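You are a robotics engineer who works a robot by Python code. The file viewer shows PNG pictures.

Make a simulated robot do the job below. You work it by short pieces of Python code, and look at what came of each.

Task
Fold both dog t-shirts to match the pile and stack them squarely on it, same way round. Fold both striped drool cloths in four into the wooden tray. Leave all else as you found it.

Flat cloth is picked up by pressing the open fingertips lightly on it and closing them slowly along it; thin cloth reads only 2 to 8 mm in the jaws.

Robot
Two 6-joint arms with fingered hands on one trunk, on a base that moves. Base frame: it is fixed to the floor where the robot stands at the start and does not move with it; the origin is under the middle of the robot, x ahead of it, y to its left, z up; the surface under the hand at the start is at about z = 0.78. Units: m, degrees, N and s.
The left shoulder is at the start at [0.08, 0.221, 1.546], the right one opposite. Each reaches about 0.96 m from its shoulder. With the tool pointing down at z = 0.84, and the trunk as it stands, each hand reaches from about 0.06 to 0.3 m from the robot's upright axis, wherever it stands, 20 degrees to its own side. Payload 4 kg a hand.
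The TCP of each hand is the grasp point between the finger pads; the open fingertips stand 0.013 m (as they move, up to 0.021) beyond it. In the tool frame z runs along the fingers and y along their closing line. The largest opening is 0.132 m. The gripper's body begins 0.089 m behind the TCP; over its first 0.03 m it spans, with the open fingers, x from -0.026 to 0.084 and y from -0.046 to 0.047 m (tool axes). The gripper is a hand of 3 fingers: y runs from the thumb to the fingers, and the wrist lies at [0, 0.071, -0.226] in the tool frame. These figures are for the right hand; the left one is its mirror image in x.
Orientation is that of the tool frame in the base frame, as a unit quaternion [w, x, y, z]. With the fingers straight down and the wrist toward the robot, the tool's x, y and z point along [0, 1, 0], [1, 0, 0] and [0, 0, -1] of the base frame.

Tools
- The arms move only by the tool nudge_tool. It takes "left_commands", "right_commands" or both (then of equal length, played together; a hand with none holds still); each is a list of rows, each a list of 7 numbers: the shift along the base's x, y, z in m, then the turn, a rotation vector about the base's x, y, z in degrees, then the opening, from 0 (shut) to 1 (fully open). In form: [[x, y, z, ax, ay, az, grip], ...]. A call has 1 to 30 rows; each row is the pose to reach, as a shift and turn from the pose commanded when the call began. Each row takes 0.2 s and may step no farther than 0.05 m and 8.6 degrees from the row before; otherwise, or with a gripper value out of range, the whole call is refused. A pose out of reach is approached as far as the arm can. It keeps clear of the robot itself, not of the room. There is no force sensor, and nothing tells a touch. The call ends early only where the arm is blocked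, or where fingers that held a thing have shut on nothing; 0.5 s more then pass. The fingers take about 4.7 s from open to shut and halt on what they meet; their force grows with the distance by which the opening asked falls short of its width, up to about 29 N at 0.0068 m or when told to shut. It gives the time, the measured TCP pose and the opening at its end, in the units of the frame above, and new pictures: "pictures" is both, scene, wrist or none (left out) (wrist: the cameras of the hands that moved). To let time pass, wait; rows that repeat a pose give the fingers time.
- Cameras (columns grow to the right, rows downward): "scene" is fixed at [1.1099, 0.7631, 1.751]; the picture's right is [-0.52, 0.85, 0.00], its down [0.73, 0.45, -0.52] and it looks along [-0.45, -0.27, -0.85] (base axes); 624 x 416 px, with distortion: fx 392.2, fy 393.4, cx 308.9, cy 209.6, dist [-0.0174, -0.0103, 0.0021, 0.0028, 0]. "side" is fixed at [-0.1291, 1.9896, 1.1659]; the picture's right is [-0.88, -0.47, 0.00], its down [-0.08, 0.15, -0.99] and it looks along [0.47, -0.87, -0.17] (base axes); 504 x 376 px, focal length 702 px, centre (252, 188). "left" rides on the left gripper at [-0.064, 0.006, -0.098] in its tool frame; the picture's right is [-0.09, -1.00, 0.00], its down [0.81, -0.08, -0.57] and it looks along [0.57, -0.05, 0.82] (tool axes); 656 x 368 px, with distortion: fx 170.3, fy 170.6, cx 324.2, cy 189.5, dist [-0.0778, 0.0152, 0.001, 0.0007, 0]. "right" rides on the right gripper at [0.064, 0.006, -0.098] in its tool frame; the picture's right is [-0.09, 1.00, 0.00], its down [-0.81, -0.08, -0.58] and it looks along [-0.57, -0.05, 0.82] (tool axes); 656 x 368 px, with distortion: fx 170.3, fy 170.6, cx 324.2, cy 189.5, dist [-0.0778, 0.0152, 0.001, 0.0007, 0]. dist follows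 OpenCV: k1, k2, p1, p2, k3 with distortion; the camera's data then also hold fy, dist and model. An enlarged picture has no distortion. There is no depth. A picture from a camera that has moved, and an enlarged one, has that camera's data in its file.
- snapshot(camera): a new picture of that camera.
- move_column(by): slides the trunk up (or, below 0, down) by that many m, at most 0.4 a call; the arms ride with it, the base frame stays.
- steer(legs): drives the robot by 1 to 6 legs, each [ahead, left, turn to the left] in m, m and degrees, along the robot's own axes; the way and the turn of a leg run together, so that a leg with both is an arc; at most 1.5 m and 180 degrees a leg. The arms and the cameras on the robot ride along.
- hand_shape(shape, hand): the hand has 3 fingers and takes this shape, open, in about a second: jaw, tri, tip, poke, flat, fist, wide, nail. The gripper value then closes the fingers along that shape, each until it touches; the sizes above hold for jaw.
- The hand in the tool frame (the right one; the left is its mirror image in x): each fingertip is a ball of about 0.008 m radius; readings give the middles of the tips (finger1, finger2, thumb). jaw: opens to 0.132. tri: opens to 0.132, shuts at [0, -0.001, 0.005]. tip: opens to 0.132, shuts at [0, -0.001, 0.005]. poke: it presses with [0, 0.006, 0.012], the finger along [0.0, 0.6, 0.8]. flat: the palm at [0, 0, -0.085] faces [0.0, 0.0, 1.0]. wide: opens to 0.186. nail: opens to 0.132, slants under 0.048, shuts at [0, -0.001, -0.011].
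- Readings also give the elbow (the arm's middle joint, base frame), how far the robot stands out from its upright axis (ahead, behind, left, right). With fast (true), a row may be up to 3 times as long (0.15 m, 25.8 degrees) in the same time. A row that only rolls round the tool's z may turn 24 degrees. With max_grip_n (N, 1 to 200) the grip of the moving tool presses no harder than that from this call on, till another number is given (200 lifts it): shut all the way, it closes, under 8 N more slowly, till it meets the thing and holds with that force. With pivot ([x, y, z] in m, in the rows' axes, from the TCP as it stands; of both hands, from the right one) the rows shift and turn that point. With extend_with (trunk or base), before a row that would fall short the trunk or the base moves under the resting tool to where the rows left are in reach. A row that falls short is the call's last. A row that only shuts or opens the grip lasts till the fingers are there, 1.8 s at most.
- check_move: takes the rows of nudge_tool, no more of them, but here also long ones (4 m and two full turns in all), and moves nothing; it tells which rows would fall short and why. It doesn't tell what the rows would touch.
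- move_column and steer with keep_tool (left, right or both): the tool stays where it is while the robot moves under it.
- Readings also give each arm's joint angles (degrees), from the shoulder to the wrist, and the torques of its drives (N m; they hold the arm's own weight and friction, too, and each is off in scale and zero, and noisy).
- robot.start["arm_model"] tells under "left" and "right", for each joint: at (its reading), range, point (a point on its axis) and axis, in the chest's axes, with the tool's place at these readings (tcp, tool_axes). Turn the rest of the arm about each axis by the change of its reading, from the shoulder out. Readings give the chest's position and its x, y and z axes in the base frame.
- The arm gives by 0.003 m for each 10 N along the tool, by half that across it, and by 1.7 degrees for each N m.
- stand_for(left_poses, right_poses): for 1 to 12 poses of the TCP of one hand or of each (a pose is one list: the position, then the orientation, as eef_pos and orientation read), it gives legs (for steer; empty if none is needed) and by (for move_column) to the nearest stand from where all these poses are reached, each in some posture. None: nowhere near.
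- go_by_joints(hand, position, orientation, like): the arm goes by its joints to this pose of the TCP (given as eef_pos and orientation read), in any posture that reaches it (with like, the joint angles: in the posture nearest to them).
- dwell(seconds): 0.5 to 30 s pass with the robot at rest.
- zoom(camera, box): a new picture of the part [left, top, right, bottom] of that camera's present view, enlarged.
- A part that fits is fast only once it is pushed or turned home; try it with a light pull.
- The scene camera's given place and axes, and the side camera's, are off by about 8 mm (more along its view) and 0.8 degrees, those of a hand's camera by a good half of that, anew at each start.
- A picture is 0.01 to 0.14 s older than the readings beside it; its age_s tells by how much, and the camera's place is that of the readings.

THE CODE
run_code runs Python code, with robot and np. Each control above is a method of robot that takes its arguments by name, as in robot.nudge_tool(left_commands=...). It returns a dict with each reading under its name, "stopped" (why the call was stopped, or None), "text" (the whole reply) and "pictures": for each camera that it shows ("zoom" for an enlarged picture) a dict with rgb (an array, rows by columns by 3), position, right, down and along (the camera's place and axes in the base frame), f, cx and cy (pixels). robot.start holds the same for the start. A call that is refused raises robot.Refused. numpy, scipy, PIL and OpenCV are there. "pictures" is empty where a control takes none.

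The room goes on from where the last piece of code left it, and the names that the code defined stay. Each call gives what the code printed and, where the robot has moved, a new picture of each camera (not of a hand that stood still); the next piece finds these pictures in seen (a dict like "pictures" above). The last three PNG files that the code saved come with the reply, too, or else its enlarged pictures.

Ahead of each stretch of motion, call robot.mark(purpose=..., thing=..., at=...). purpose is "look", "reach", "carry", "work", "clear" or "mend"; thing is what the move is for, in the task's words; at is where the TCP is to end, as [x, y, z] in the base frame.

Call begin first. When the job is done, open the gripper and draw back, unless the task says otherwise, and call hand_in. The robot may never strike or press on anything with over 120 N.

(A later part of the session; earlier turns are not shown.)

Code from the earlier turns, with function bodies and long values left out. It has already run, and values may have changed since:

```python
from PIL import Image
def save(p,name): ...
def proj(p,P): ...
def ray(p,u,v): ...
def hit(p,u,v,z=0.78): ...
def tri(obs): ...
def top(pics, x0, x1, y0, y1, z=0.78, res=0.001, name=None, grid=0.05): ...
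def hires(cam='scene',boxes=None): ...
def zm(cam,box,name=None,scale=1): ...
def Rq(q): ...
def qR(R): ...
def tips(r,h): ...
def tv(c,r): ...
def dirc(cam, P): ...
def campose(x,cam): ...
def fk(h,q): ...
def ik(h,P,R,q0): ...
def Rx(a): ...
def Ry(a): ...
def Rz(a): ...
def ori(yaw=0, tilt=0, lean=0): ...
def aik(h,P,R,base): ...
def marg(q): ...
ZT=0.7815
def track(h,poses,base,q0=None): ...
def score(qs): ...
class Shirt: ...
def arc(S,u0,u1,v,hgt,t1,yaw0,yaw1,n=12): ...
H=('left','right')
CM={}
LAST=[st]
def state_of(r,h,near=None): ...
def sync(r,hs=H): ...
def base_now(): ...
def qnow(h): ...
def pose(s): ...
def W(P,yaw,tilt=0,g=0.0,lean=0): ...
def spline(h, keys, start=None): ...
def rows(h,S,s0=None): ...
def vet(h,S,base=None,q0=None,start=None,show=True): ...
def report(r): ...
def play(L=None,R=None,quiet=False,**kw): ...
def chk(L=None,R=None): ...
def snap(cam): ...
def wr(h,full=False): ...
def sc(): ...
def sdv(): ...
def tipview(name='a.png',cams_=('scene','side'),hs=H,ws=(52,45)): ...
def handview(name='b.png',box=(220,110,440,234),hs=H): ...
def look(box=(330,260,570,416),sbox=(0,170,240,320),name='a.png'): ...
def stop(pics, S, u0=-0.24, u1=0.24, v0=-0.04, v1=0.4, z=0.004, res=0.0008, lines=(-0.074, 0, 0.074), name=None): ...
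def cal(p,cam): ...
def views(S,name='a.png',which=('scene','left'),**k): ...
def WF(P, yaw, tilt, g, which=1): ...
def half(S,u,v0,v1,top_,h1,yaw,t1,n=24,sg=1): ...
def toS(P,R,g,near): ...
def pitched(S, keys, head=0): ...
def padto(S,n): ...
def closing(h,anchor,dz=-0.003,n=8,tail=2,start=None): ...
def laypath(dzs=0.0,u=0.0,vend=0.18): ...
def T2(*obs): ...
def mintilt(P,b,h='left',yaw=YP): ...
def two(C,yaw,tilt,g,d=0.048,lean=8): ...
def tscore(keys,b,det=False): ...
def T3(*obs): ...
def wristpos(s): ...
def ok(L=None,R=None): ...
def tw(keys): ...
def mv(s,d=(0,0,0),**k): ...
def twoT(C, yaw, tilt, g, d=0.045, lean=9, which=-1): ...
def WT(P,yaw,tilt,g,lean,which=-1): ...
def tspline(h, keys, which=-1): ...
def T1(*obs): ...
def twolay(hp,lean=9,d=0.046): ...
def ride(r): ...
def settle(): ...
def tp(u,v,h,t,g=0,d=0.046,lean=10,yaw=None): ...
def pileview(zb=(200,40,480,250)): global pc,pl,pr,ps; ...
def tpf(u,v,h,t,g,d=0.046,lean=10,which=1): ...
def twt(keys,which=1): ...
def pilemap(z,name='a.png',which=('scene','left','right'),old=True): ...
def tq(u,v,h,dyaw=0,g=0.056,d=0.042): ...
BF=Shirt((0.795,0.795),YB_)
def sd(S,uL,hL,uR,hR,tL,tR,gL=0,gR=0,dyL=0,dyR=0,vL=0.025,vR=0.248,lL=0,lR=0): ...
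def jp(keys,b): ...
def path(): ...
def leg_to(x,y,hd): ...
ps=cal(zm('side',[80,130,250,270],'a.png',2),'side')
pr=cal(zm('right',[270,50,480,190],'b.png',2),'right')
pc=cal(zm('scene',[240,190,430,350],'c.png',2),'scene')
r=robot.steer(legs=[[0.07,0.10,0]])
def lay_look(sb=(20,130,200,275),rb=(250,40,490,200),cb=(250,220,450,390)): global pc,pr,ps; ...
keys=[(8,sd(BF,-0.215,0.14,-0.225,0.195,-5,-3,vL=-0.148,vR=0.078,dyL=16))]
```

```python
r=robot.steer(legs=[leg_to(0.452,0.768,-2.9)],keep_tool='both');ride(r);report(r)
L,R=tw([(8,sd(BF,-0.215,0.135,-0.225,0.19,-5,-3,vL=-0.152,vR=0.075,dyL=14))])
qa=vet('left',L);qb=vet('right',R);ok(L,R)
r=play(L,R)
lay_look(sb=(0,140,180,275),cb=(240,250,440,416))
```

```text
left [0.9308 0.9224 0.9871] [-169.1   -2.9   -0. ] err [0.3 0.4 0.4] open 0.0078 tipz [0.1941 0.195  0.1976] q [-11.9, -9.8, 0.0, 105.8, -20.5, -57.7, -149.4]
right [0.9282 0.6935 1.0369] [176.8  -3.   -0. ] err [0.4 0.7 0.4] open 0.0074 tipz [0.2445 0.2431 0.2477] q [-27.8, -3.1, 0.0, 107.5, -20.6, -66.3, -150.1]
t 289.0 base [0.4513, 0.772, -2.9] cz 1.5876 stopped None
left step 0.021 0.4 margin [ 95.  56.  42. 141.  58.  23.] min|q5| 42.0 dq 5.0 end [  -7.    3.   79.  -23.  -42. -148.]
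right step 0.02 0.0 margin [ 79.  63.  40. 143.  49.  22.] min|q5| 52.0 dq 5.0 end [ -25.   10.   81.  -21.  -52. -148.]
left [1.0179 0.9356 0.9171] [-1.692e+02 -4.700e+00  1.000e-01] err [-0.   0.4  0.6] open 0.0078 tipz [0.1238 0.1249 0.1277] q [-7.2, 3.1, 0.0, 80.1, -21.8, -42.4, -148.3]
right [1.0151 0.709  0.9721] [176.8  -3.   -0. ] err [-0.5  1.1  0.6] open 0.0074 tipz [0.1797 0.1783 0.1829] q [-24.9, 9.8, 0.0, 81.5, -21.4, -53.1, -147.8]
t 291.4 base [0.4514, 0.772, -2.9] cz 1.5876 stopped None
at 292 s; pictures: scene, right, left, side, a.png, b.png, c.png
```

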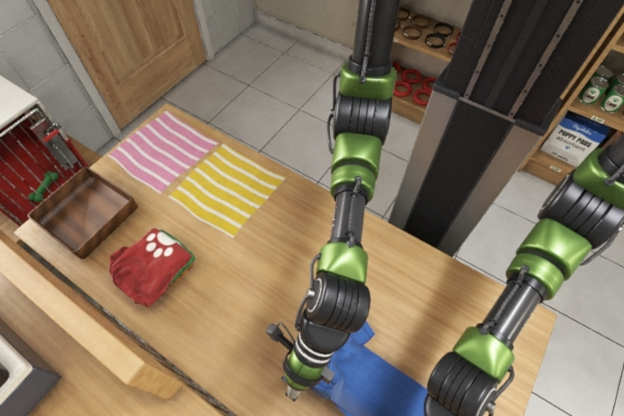

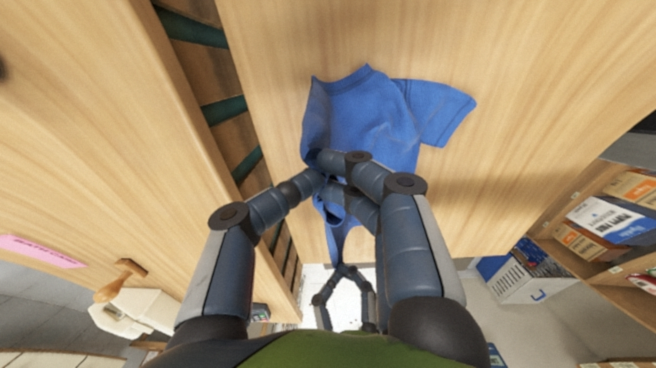

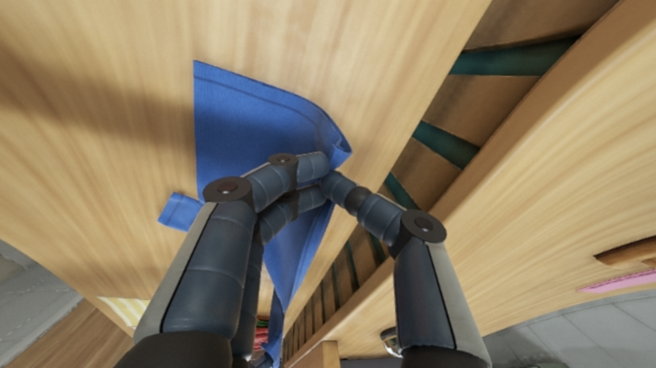

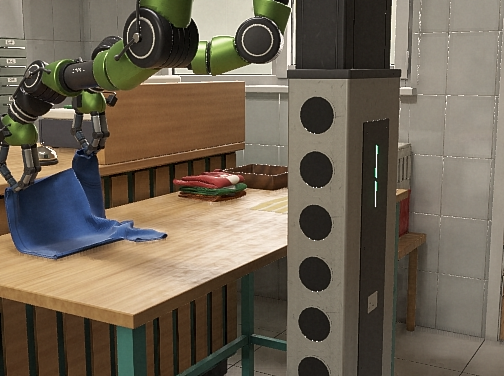

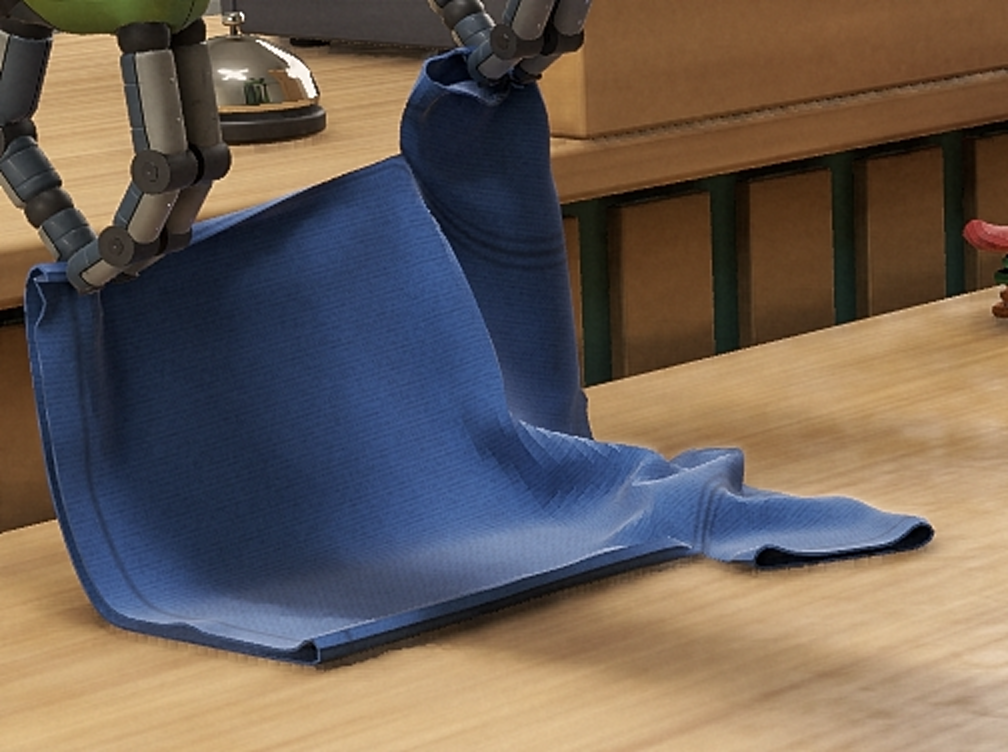

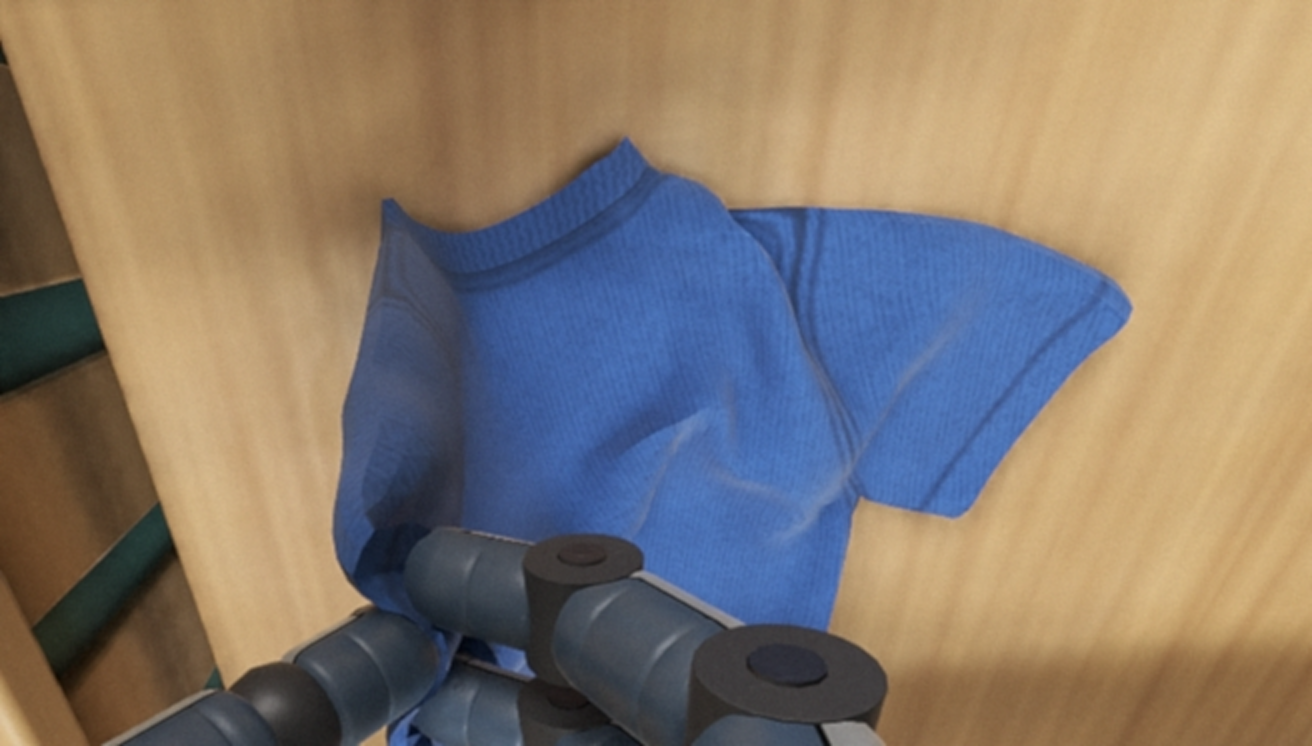

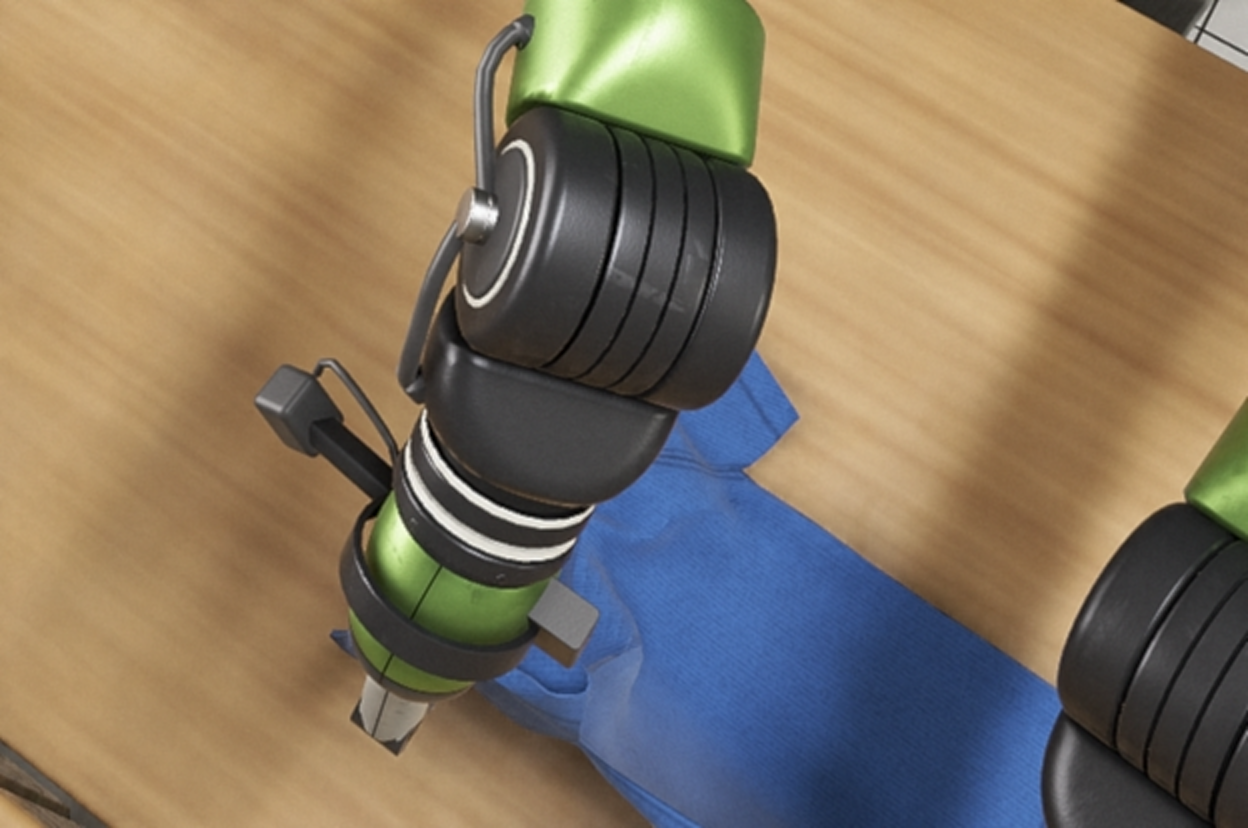

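```python
WL=wr('left');WR=wr('right')
top(WL,0.7,1.12,0.58,1.02,z=ZT+0.004,res=0.0007,name='a.png');top(WR,0.7,1.12,0.58,1.02,z=ZT+0.004,res=0.0007,name='b.png')
Image.fromarray(np.hstack([np.array(Image.open('a.png')),np.array(Image.open('b.png'))])).save('a.png')
print('collar B',T3((pr,627,140),(ps,742,450)),'collar A',T3((pr,388,200),(ps,585,392)),T3((pr,388,200),(pc,331,632)))
print('hemB',hit(ps,159,331,ZT+0.003),'armpit B',hit(pr,431,249,ZT+0.005),hit(pc,373,235,ZT+0.005))
```

```text
collar B (array([0.948, 0.64 ]), np.float64(0.009), array([0.0079, 0.0079])) collar A (array([1.024, 0.647]), np.float64(0.031), array([0.0029, 0.0029])) (array([1.025, 0.649]), np.float64(0.047), array([0.0002, 0.0002]))
hemB [0.8746616 0.9685803 0.7845   ] armpit B [0.86349704 0.77002802 0.7865    ] [0.85741809 0.77301019 0.7865    ]
at 292 s; pictures: b.png, a.png
```

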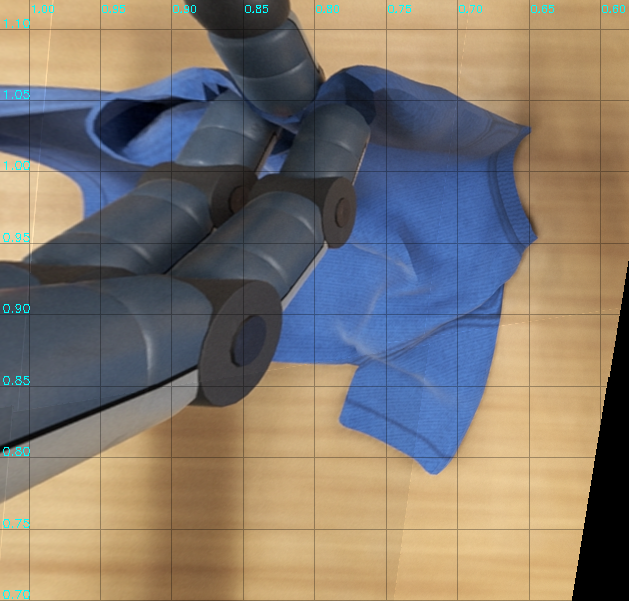

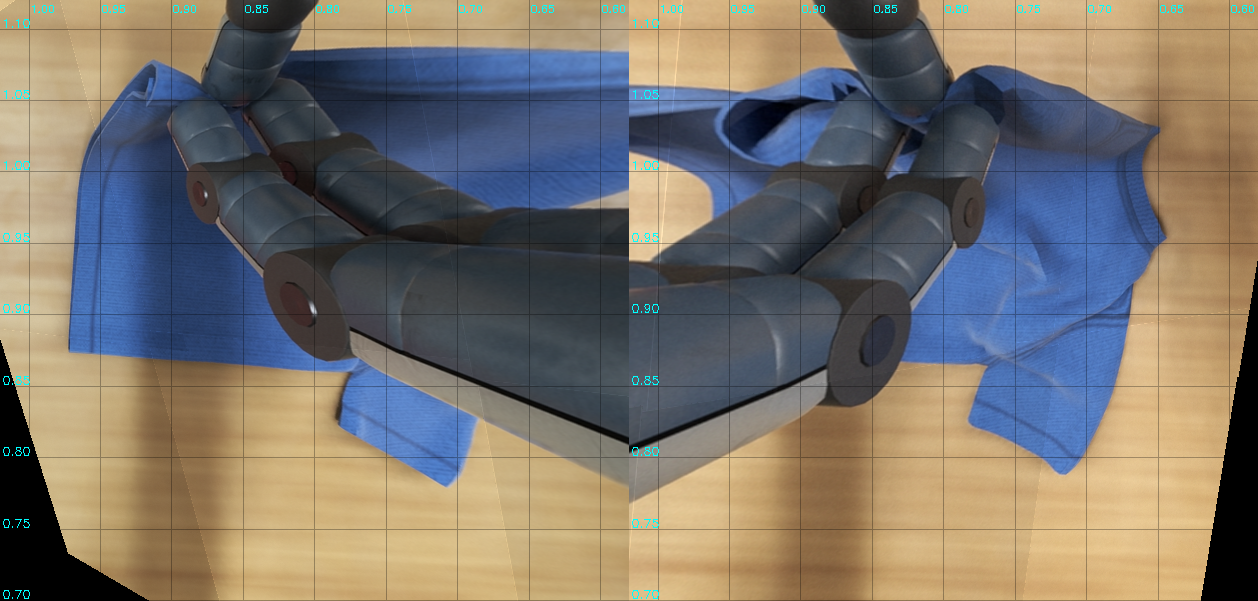

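```python
B2=Shirt((1.0077,0.9627),176)
print(B2.uv(CM['left']),B2.uv(CM['right']))
k1=sd(B2,-0.045,0.095,-0.06,0.163,-6,-4,vL=-0.018,vR=0.203,dyL=16)
k2=sd(B2,-0.07,0.045,-0.08,0.115,-10,-6,vL=-0.018,vR=0.203,dyL=14)
k3=sd(B2,-0.05,0.026,0.0,0.04,-25,-25,vL=-0.018,vR=0.203,dyL=8)
for cz in (1.5876,1.53,1.48):
    print(cz,tscore([(CM['left'],CM['right']),k1],(0.4514,0.772,-2.9,cz),True),tscore([k1,k2,k3],(0.4514,0.772,-2.9,cz),True))
```

```text
[-0.01210225  0.02677037] [-0.02566658  0.25358529]
1.5876 [(array([100.,  69.,  62., 141.,  73.,  23.]), np.float64(31.0), array([-148., -149.])), (array([ 78.,  76.,  60., 135.,  63.,  24.]), np.float64(46.0), array([-148., -137.]))] [(array([106.,  76.,  35.,   8.,  84.,  23.]), np.float64(10.0), array([-149.,  -20.])), (array([69., 82., 33., 63., 69., 35.]), np.float64(29.0), array([-137.,  -57.]))]
1.53 [(array([100.,  68.,  56., 145.,  64.,  17.]), np.float64(41.0), array([-152., -155.])), (array([ 78.,  76.,  56., 139.,  54.,  20.]), np.float64(55.0), array([-152., -143.]))] [(array([106.,  70.,  58.,  76.,  74.,  17.]), np.float64(7.0), array([-155.,  -88.])), (array([69., 73., 58., 85., 60., 29.]), np.float64(35.0), array([-143.,  -85.]))]
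1.48 [(array([100.,  68.,  48., 147.,  56.,  13.]), np.float64(49.0), array([-156., -159.])), (array([ 78.,  77.,  49., 141.,  46.,  17.]), np.float64(63.0), array([-155., -147.]))] [(array([106.,  66.,  60., 130.,  66.,  13.]), np.float64(12.0), array([-159., -143.])), (array([69., 69., 64., 98., 52., 25.]), np.float64(39.0), array([-147., -100.]))]
at 292 s; pictures: none, as the robot has not moved
```

```python
L,R=tw([(8,k1)])
qa=vet('left',L);qb=vet('right',R);ok(L,R)
r=play(L,R)
def wmap(x0=0.72,x1=1.14,y0=0.6,y1=1.06,z=0.004,name='a.png',hs=H):
    ims=[]
    for h in hs:
        top(wr(h),x0,x1,y0,y1,z=ZT+z,res=0.0007,name=name);ims.append(np.array(Image.open(name)))
    Image.fromarray(np.hstack(ims)).save(name)
wmap();ps=cal(zm('side',[0,160,150,272],'b.png',2),'side')
```

```text
left step 0.013 0.3 margin [100.  69.  62. 141.  73.  23.] min|q5| 31.0 dq 3.0 end [  -1.   10.   64.  -23.  -31. -149.]
right step 0.012 0.2 margin [ 78.  76.  60. 135.  63.  24.] min|q5| 46.0 dq 3.0 end [ -29.   20.   62.  -29.  -46. -137.]
left [1.0538 0.978  0.877 ] [-168.2   -5.9    0.2] err [-0.   0.5  0.5] open 0.0078 tipz [0.0836 0.0847 0.0877] q [-1.1, 9.7, 0.0, 64.7, -21.9, -31.1, -149.9]
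right [1.053  0.7569 0.945 ] [175.8  -3.9   0. ] err [-0.4  0.9  0.5] open 0.0074 tipz [0.1524 0.1511 0.1559] q [-28.7, 19.4, 0.0, 63.4, -28.5, -46.6, -137.0]
t 293.7 base [0.4514, 0.7719, -2.9] cz 1.5876 stopped None
at 294 s; pictures: scene, right, left, side, a.png, b.png
```

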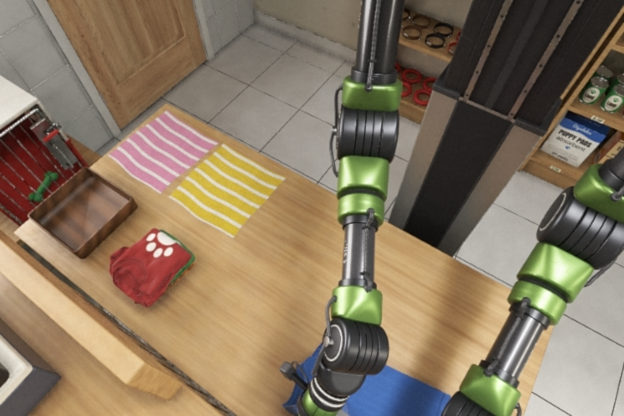

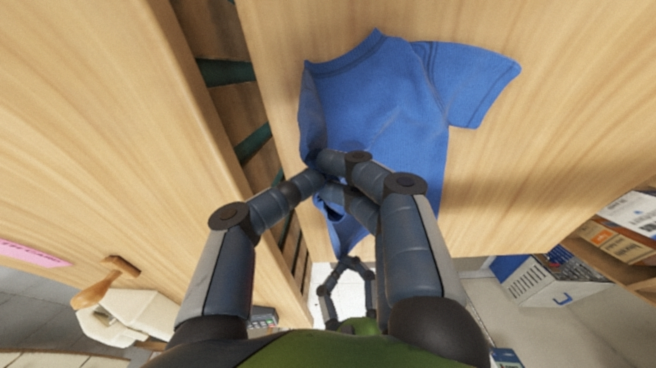

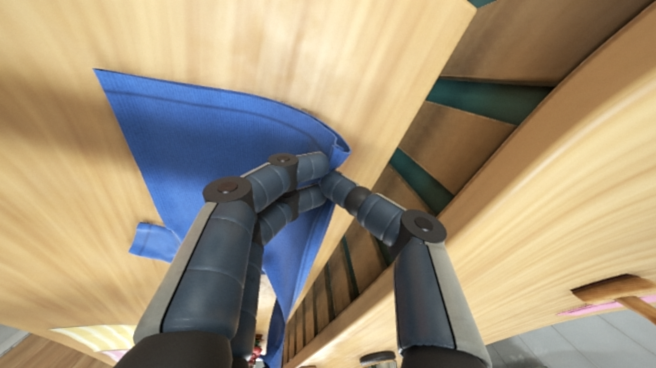

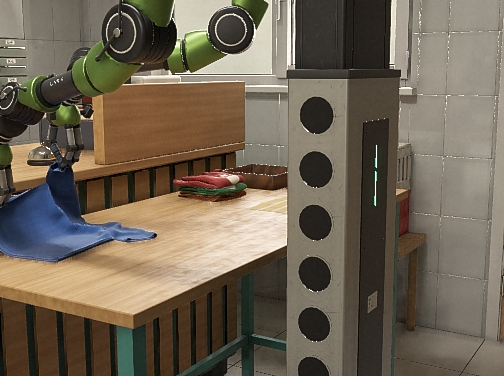

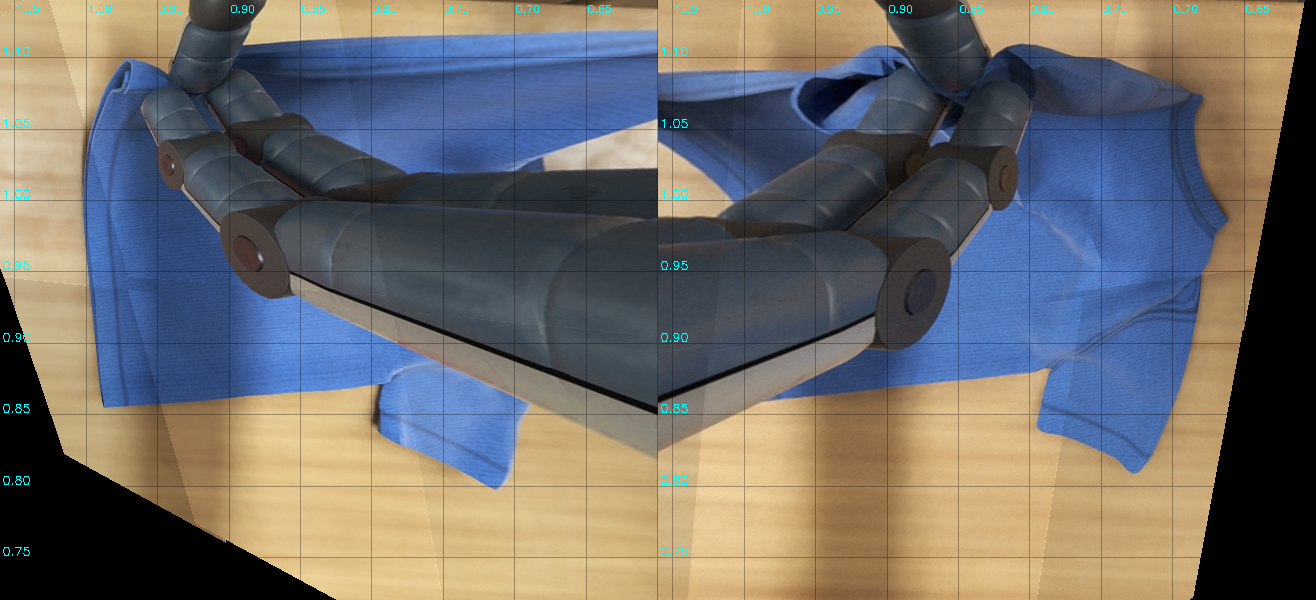

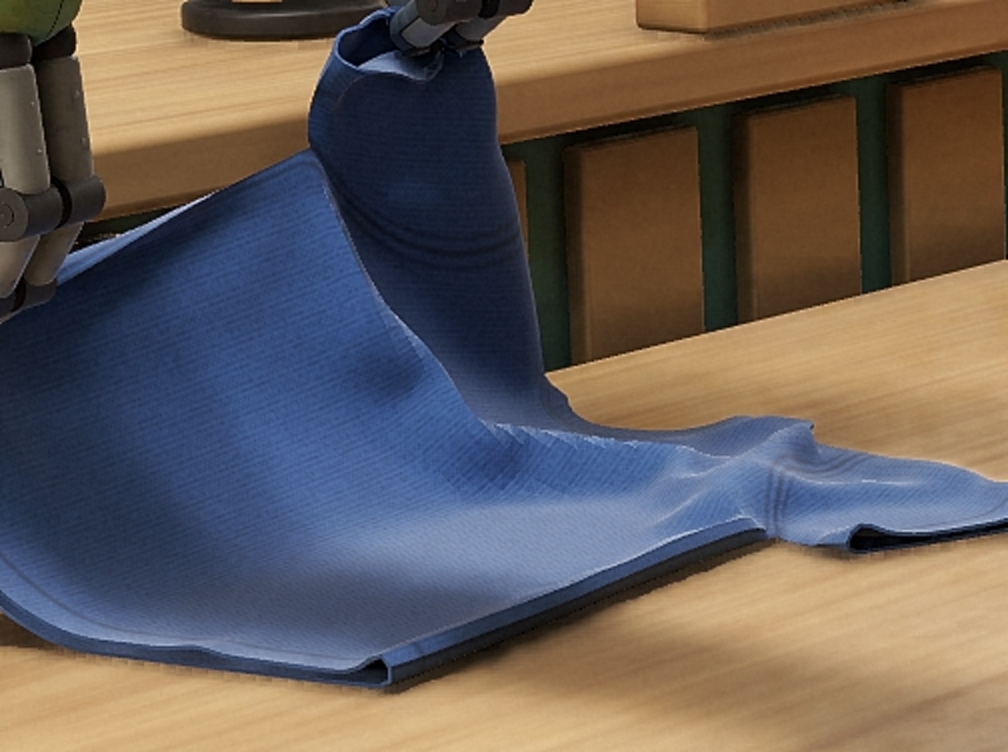

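```python
B3=Shirt((0.988,1.0015),185.8)
robot.mark(purpose='work',thing='blue dog t-shirt, fold far side in',at=B3.P(0.018,0.25,0.035).tolist())
k1=sd(B3,-0.077,0.062,-0.068,0.128,-8,-6,vL=0.028,vR=0.251,dyL=6,dyR=-5)
k2=sd(B3,-0.072,0.038,-0.052,0.092,-14,-16,vL=0.027,vR=0.251,dyL=3,dyR=-2)
k3=sd(B3,-0.052,0.026,0.016,0.04,-24,-28,vL=0.026,vR=0.249,dyL=0,dyR=0)
b=(0.4514,0.772,-2.9,1.47)
print(tscore([(CM['left'],CM['right']),k1,k2,k3],b,True));jp([(CM['left'],CM['right']),k1,k2,k3],b)
```

```text
[(array([106.,  63.,  58., 132.,  64.,  13.]), np.float64(16.0), array([-159., -144.])), (array([73., 66., 63., 99., 51., 22.]), np.float64(26.0), array([-147., -108.]))]
left
[[  -1    6   89  -15  -51 -159]
 [  -1    7   81  -17  -43 -157]
 [  -1    4   79  -20  -31 -156]
 [  -1   -3   81  -32  -16 -144]]
right
[[ -29   18   84  -23  -64 -147]
 [ -27   21   74  -21  -53 -150]
 [ -29   13   76  -30  -39 -143]
 [ -34    0   78  -65  -26 -108]]
at 294 s; pictures: none, as the robot has not moved
```

```python
r=robot.move_column(by=-0.118,keep_tool='both');ride(r);report(r)
L,R=tw([(4,k1),(8,k2),(15,k3)])
qa=vet('left',L);qb=vet('right',R);ok(L,R)
r=play(L,R)
def smap(S,name='a.png',hs=H,**k):
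    kk=dict(u0=-0.12,u1=0.24,v0=-0.04,v1=0.39,res=0.0007,lines=(-0.0725,0,0.0725));kk.update(k)
    views(S,name,hs,**kk)
smap(B3,z=0.008);ps=cal(zm('side',[0,160,150,272],'b.png',2),'side');handview('c.png',box=(150,40,510,242))
```

```text
left [1.0538 0.9786 0.8777] [-168.2   -5.9    0.2] err [-0.   0.5  0.5] open 0.0078 tipz [0.0843 0.0854 0.0884] q [-1.0, 5.7, 0.0, 89.5, -14.3, -51.0, -159.8]
right [1.0535 0.7566 0.9455] [ 1.758e+02 -3.900e+00 -1.000e-01] err [-0.4  0.9  0.5] open 0.0074 tipz [0.1529 0.1517 0.1564] q [-28.6, 18.3, 0.0, 84.6, -22.5, -64.7, -147.4]
t 295.9 base [0.4514, 0.7719, -2.9] cz 1.472 stopped None
left step 0.012 2.0 margin [106.  63.  58. 131.  65.  13.] min|q5| 16.0 dq 3.0 end [  -1.   -3.   80.  -33.  -16. -144.]
right step 0.016 3.1 margin [73. 66. 63. 98. 51. 22.] min|q5| 26.0 dq 7.0 end [ -34.   -0.   78.  -66.  -26. -107.]
left [1.0421 0.9805 0.8073] [-1.742e+02 -2.350e+01 -1.000e-01] err [-0.3 -0.4 -0.2] open 0.0078 tipz [0.0122 0.0133 0.0196] q [-1.1, -2.7, 0.0, 80.6, -31.9, -16.9, -145.0]
right [0.9969 0.7531 0.8221] [ 1.859e+02 -2.780e+01  1.000e-01] err [-0.3  0.9  0.6] open 0.0074 tipz [0.0264 0.0277 0.0346] q [-34.2, -0.3, 0.0, 78.5, -63.8, -26.4, -108.6]
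t 299.6 base [0.4514, 0.772, -2.9] cz 1.472 stopped None
at 300 s; pictures: scene, right, left, side, a.png, b.png, c.png
```

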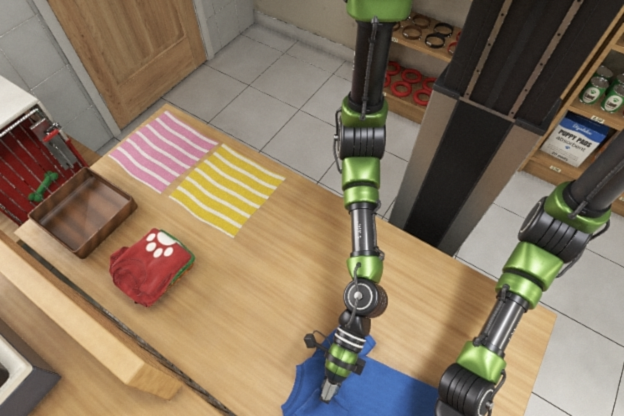

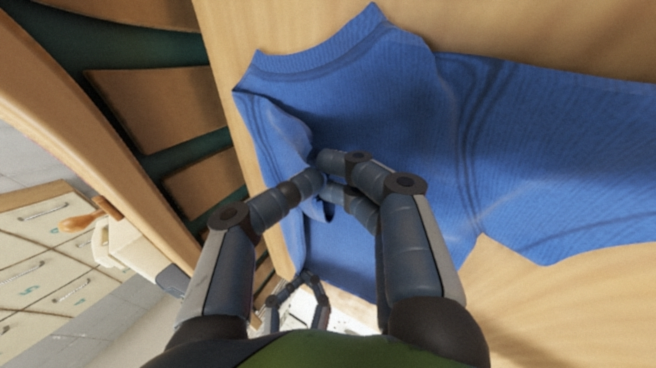

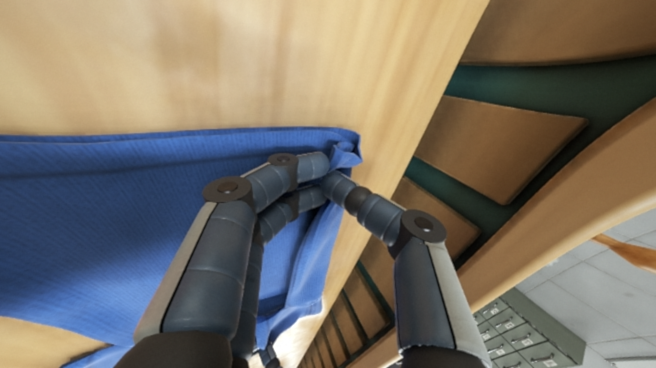

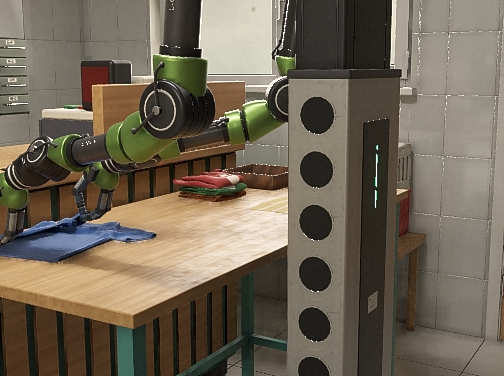

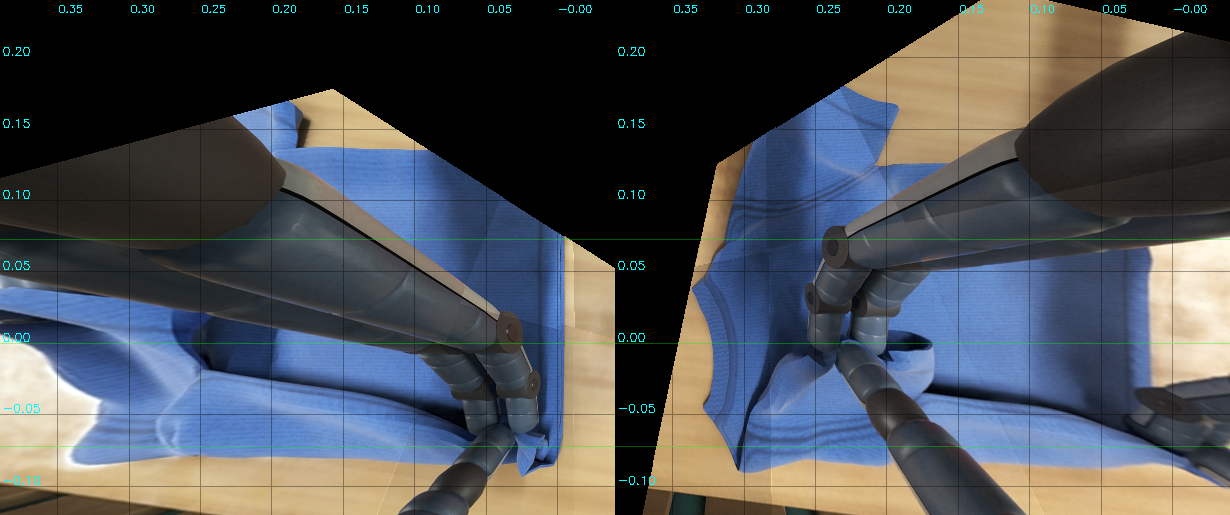

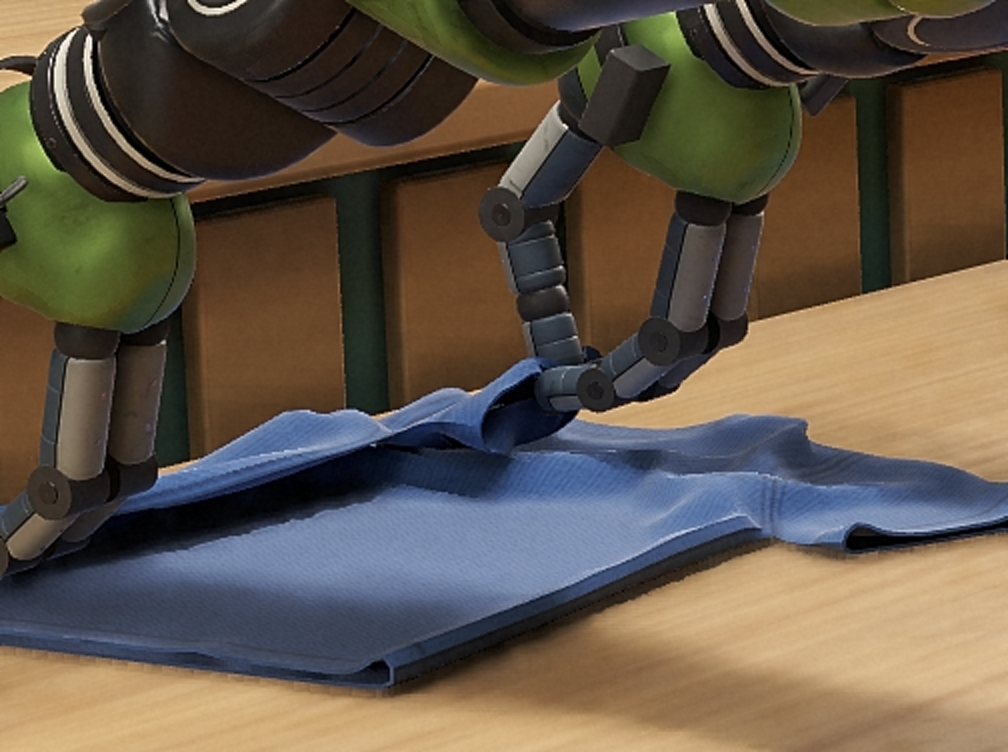

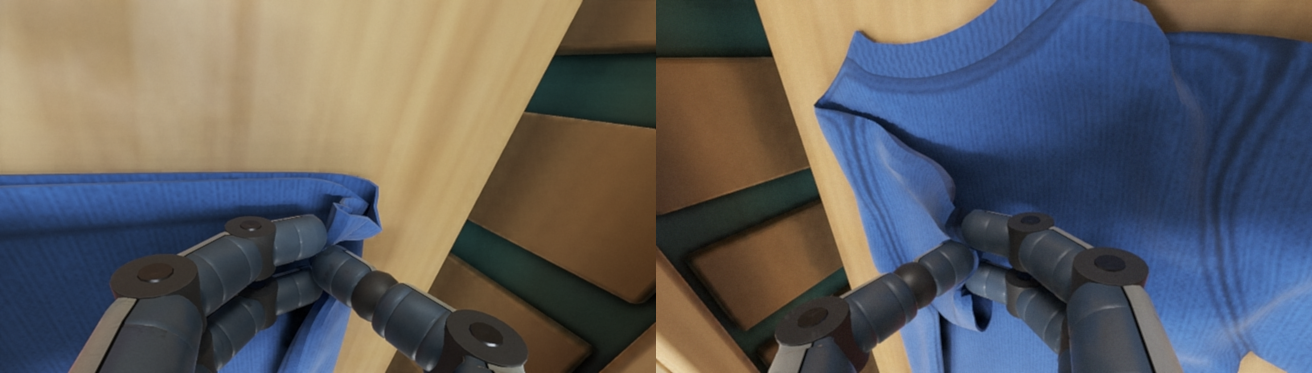

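```python
L,R=tw([(4,sd(B3,-0.036,0.024,0.030,0.030,-20,-22,vL=0.026,vR=0.249))])
play(L,R,quiet=True)
robot.mark(purpose='clear',thing='blue dog t-shirt, far flap',at=B3.P(0.05,0.249,0.026).tolist())
print([np.r_[B3.uv(t),t[2]-ZT].round(3) for h in H for t in tips(LAST[0],h)])
L=tspline('left',[(3,W(B3.P(-0.044,0.026,0.0165),B3.ang-360,-8,0.008)),(9,W(B3.P(-0.044,0.026,0.0155),B3.ang-360,4,0.036))])
R=tspline('right',[(3,W(B3.P(0.022,0.249,0.021),B3.ang,-10,0.008)),(9,W(B3.P(0.022,0.249,0.018),B3.ang,4,0.042))])
vet('left',L);vet('right',R);ok(L,R);r=play(L,R)
smap(B3,z=0.008);ps=cal(zm('side',[0,160,150,272],'b.png',2),'side');handview('c.png',box=(150,40,510,242))
```

```text
[array([-0.031,  0.014,  0.019]), array([-0.031,  0.039,  0.02 ]), array([-0.041,  0.026,  0.025]), array([0.037, 0.26 , 0.025]), array([0.035, 0.237, 0.026]), array([0.026, 0.248, 0.032])]
left step 0.003 5.2 margin [106.  62.  64. 140.  66.   3.] min|q5| 21.0 dq 6.0 end [   1.    6.   79.   -6.  -49. -169.]
right step 0.004 5.1 margin [ 73.  66.  68. 113.  64.  20.] min|q5| 29.0 dq 10.0 end [ -30.    9.   75.  -16.  -51. -152.]
left [1.0083 0.9774 0.8028] [-174.1    4.     0. ] err [-0.1 -0.  -0. ] open 0.035 tipz [0.0094 0.0097 0.0072] q [0.6, 5.6, 0.0, 79.3, -6.2, -49.2, -169.2]
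right [0.9622 0.7501 0.8057] [185.7   4.    0. ] err [-0.1  1.5  0.2] open 0.0418 tipz [0.0125 0.0133 0.0103] q [-29.9, 9.2, 0.0, 75.2, -15.9, -51.2, -152.3]
t 303.3 base [0.4514, 0.7719, -2.9] cz 1.472 stopped None
at 303 s; pictures: scene, right, left, side, a.png, b.png, c.png
```

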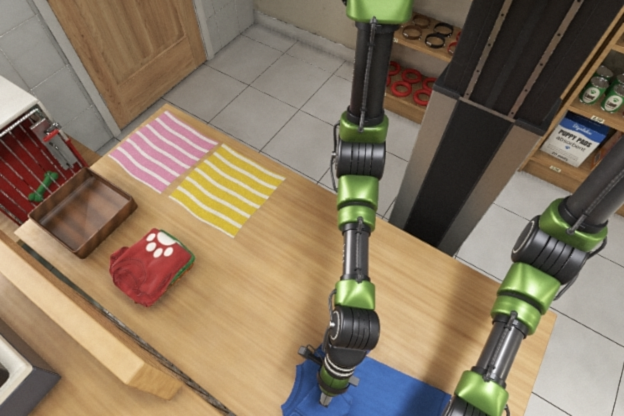

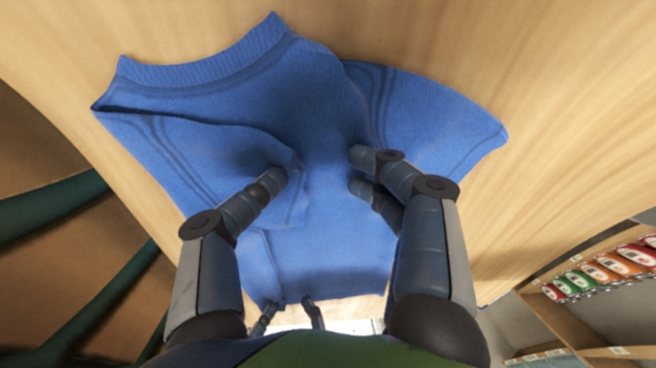

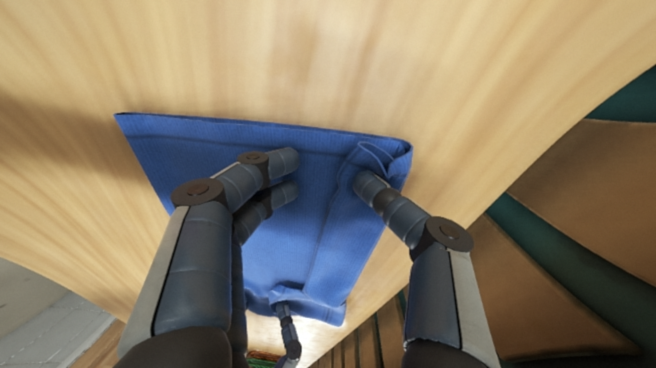

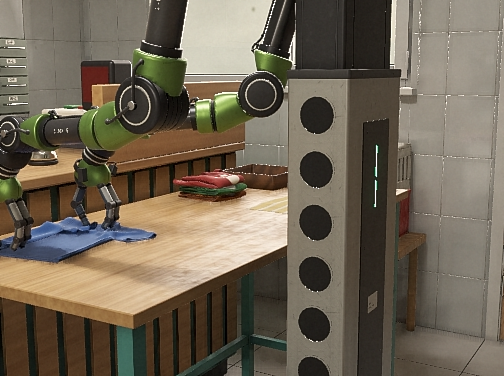

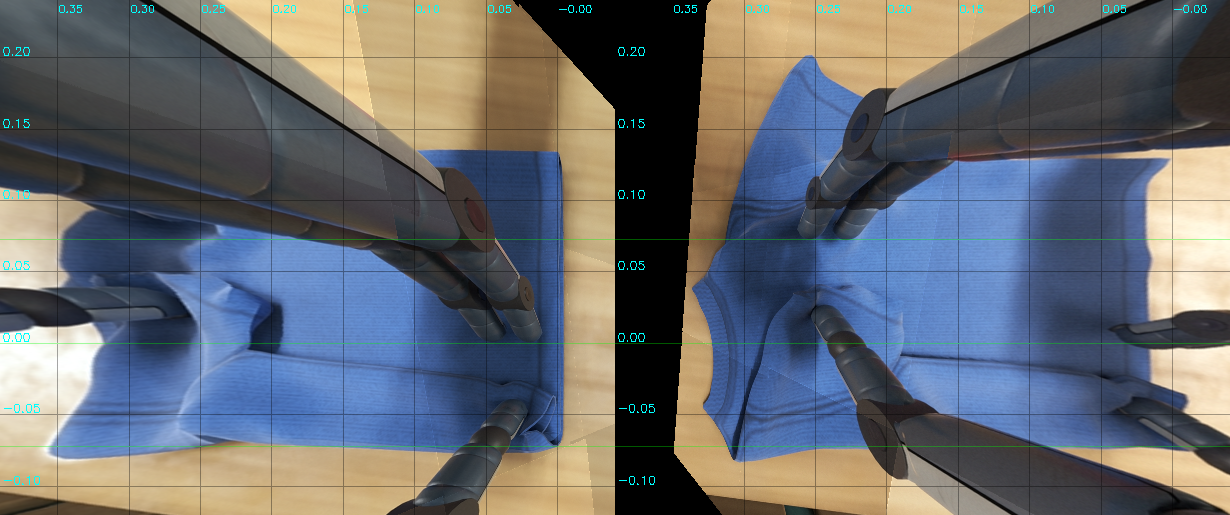

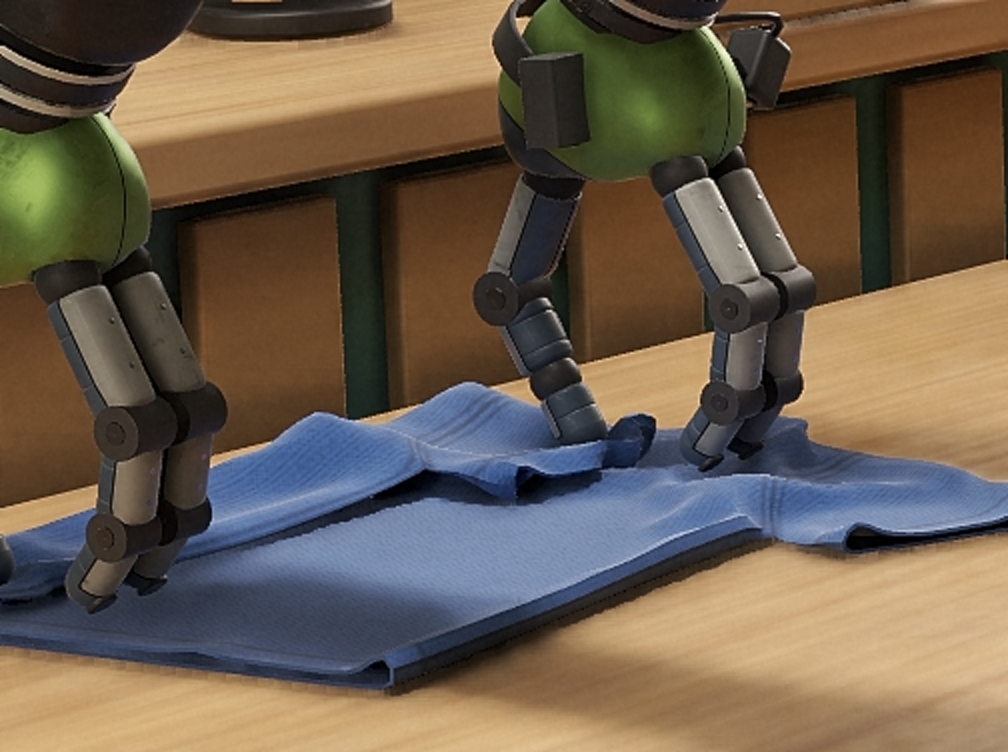

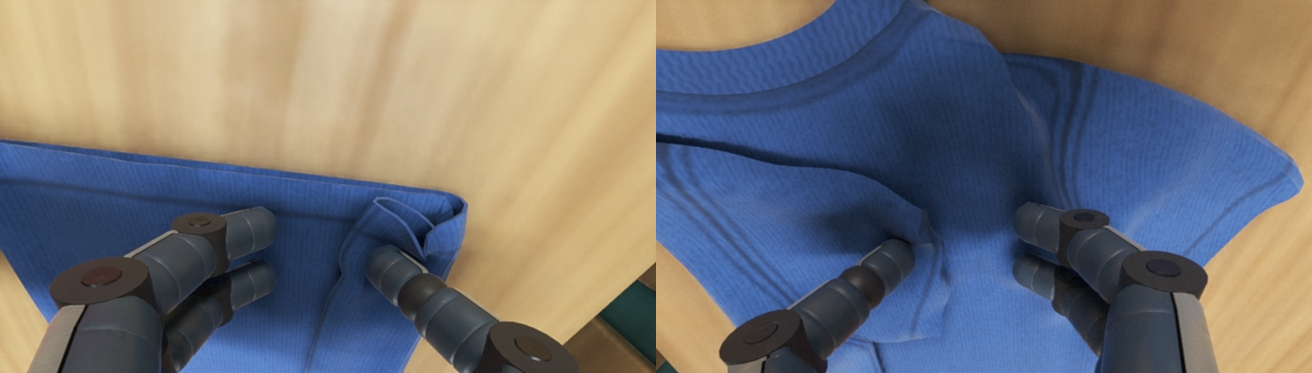

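```python
robot.mark(purpose='work',thing='blue dog t-shirt, smooth the ridge out toward the collar',at=B3.P(0.002,0.333,0.016).tolist())
A=B3.ang
R=spline('right',[(3,W(B3.P(0.045,0.255,0.052),A,2,0.048)),(8,W(B3.P(0.0,0.305,0.045),A,0,0.06)),(13,W(B3.P(-0.003,0.31,0.0145),A,0,0.06)),(14,W(B3.P(-0.003,0.31,0.0145),A,0,0.06)),(20,W(B3.P(0.001,0.334,0.0145),A+1.5,0,0.066))])
L=tspline('left',[(6,W(B3.P(-0.044,0.026,0.0135),A-360,-3,0.036))]);L=padto(L,len(R))
vet('left',L);vet('right',R);ok(L,R);r=play(L,R)
smap(B3,z=0.008);ps=cal(zm('side',[0,160,170,287],'b.png',2),'side');handview('c.png',box=(150,40,510,242))
```

```text
left step 0.001 1.7 margin [106.  68.  66. 155.  66.   3.] min|q5| 40.0 dq 2.0 end [   0.    2.   81.   -9.  -40. -167.]
right step 0.018 0.8 margin [ 77.  74.  65. 148.  62.   3.] min|q5| 41.0 dq 3.0 end [ -18.   12.   69.   -7.  -41. -169.]
left [1.008  0.9775 0.7978] [-1.742e+02 -2.800e+00 -1.000e-01] err [0.1 0.1 0.2] open 0.035 tipz [0.0012 0.0016 0.0055] q [-0.1, 1.8, 0.0, 81.5, -9.3, -41.2, -166.5]
right [1.02   0.6703 0.7964] [1.871e+02 1.000e-01 1.000e-01] err [-0.8  1.2  0.4] open 0.0667 tipz [0.0023 0.0012 0.0027] q [-17.8, 11.6, 0.0, 69.8, -7.7, -41.9, -168.3]
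t 307.9 base [0.4514, 0.772, -2.9] cz 1.472 stopped None
at 308 s; pictures: scene, right, left, side, a.png, b.png, c.png
```

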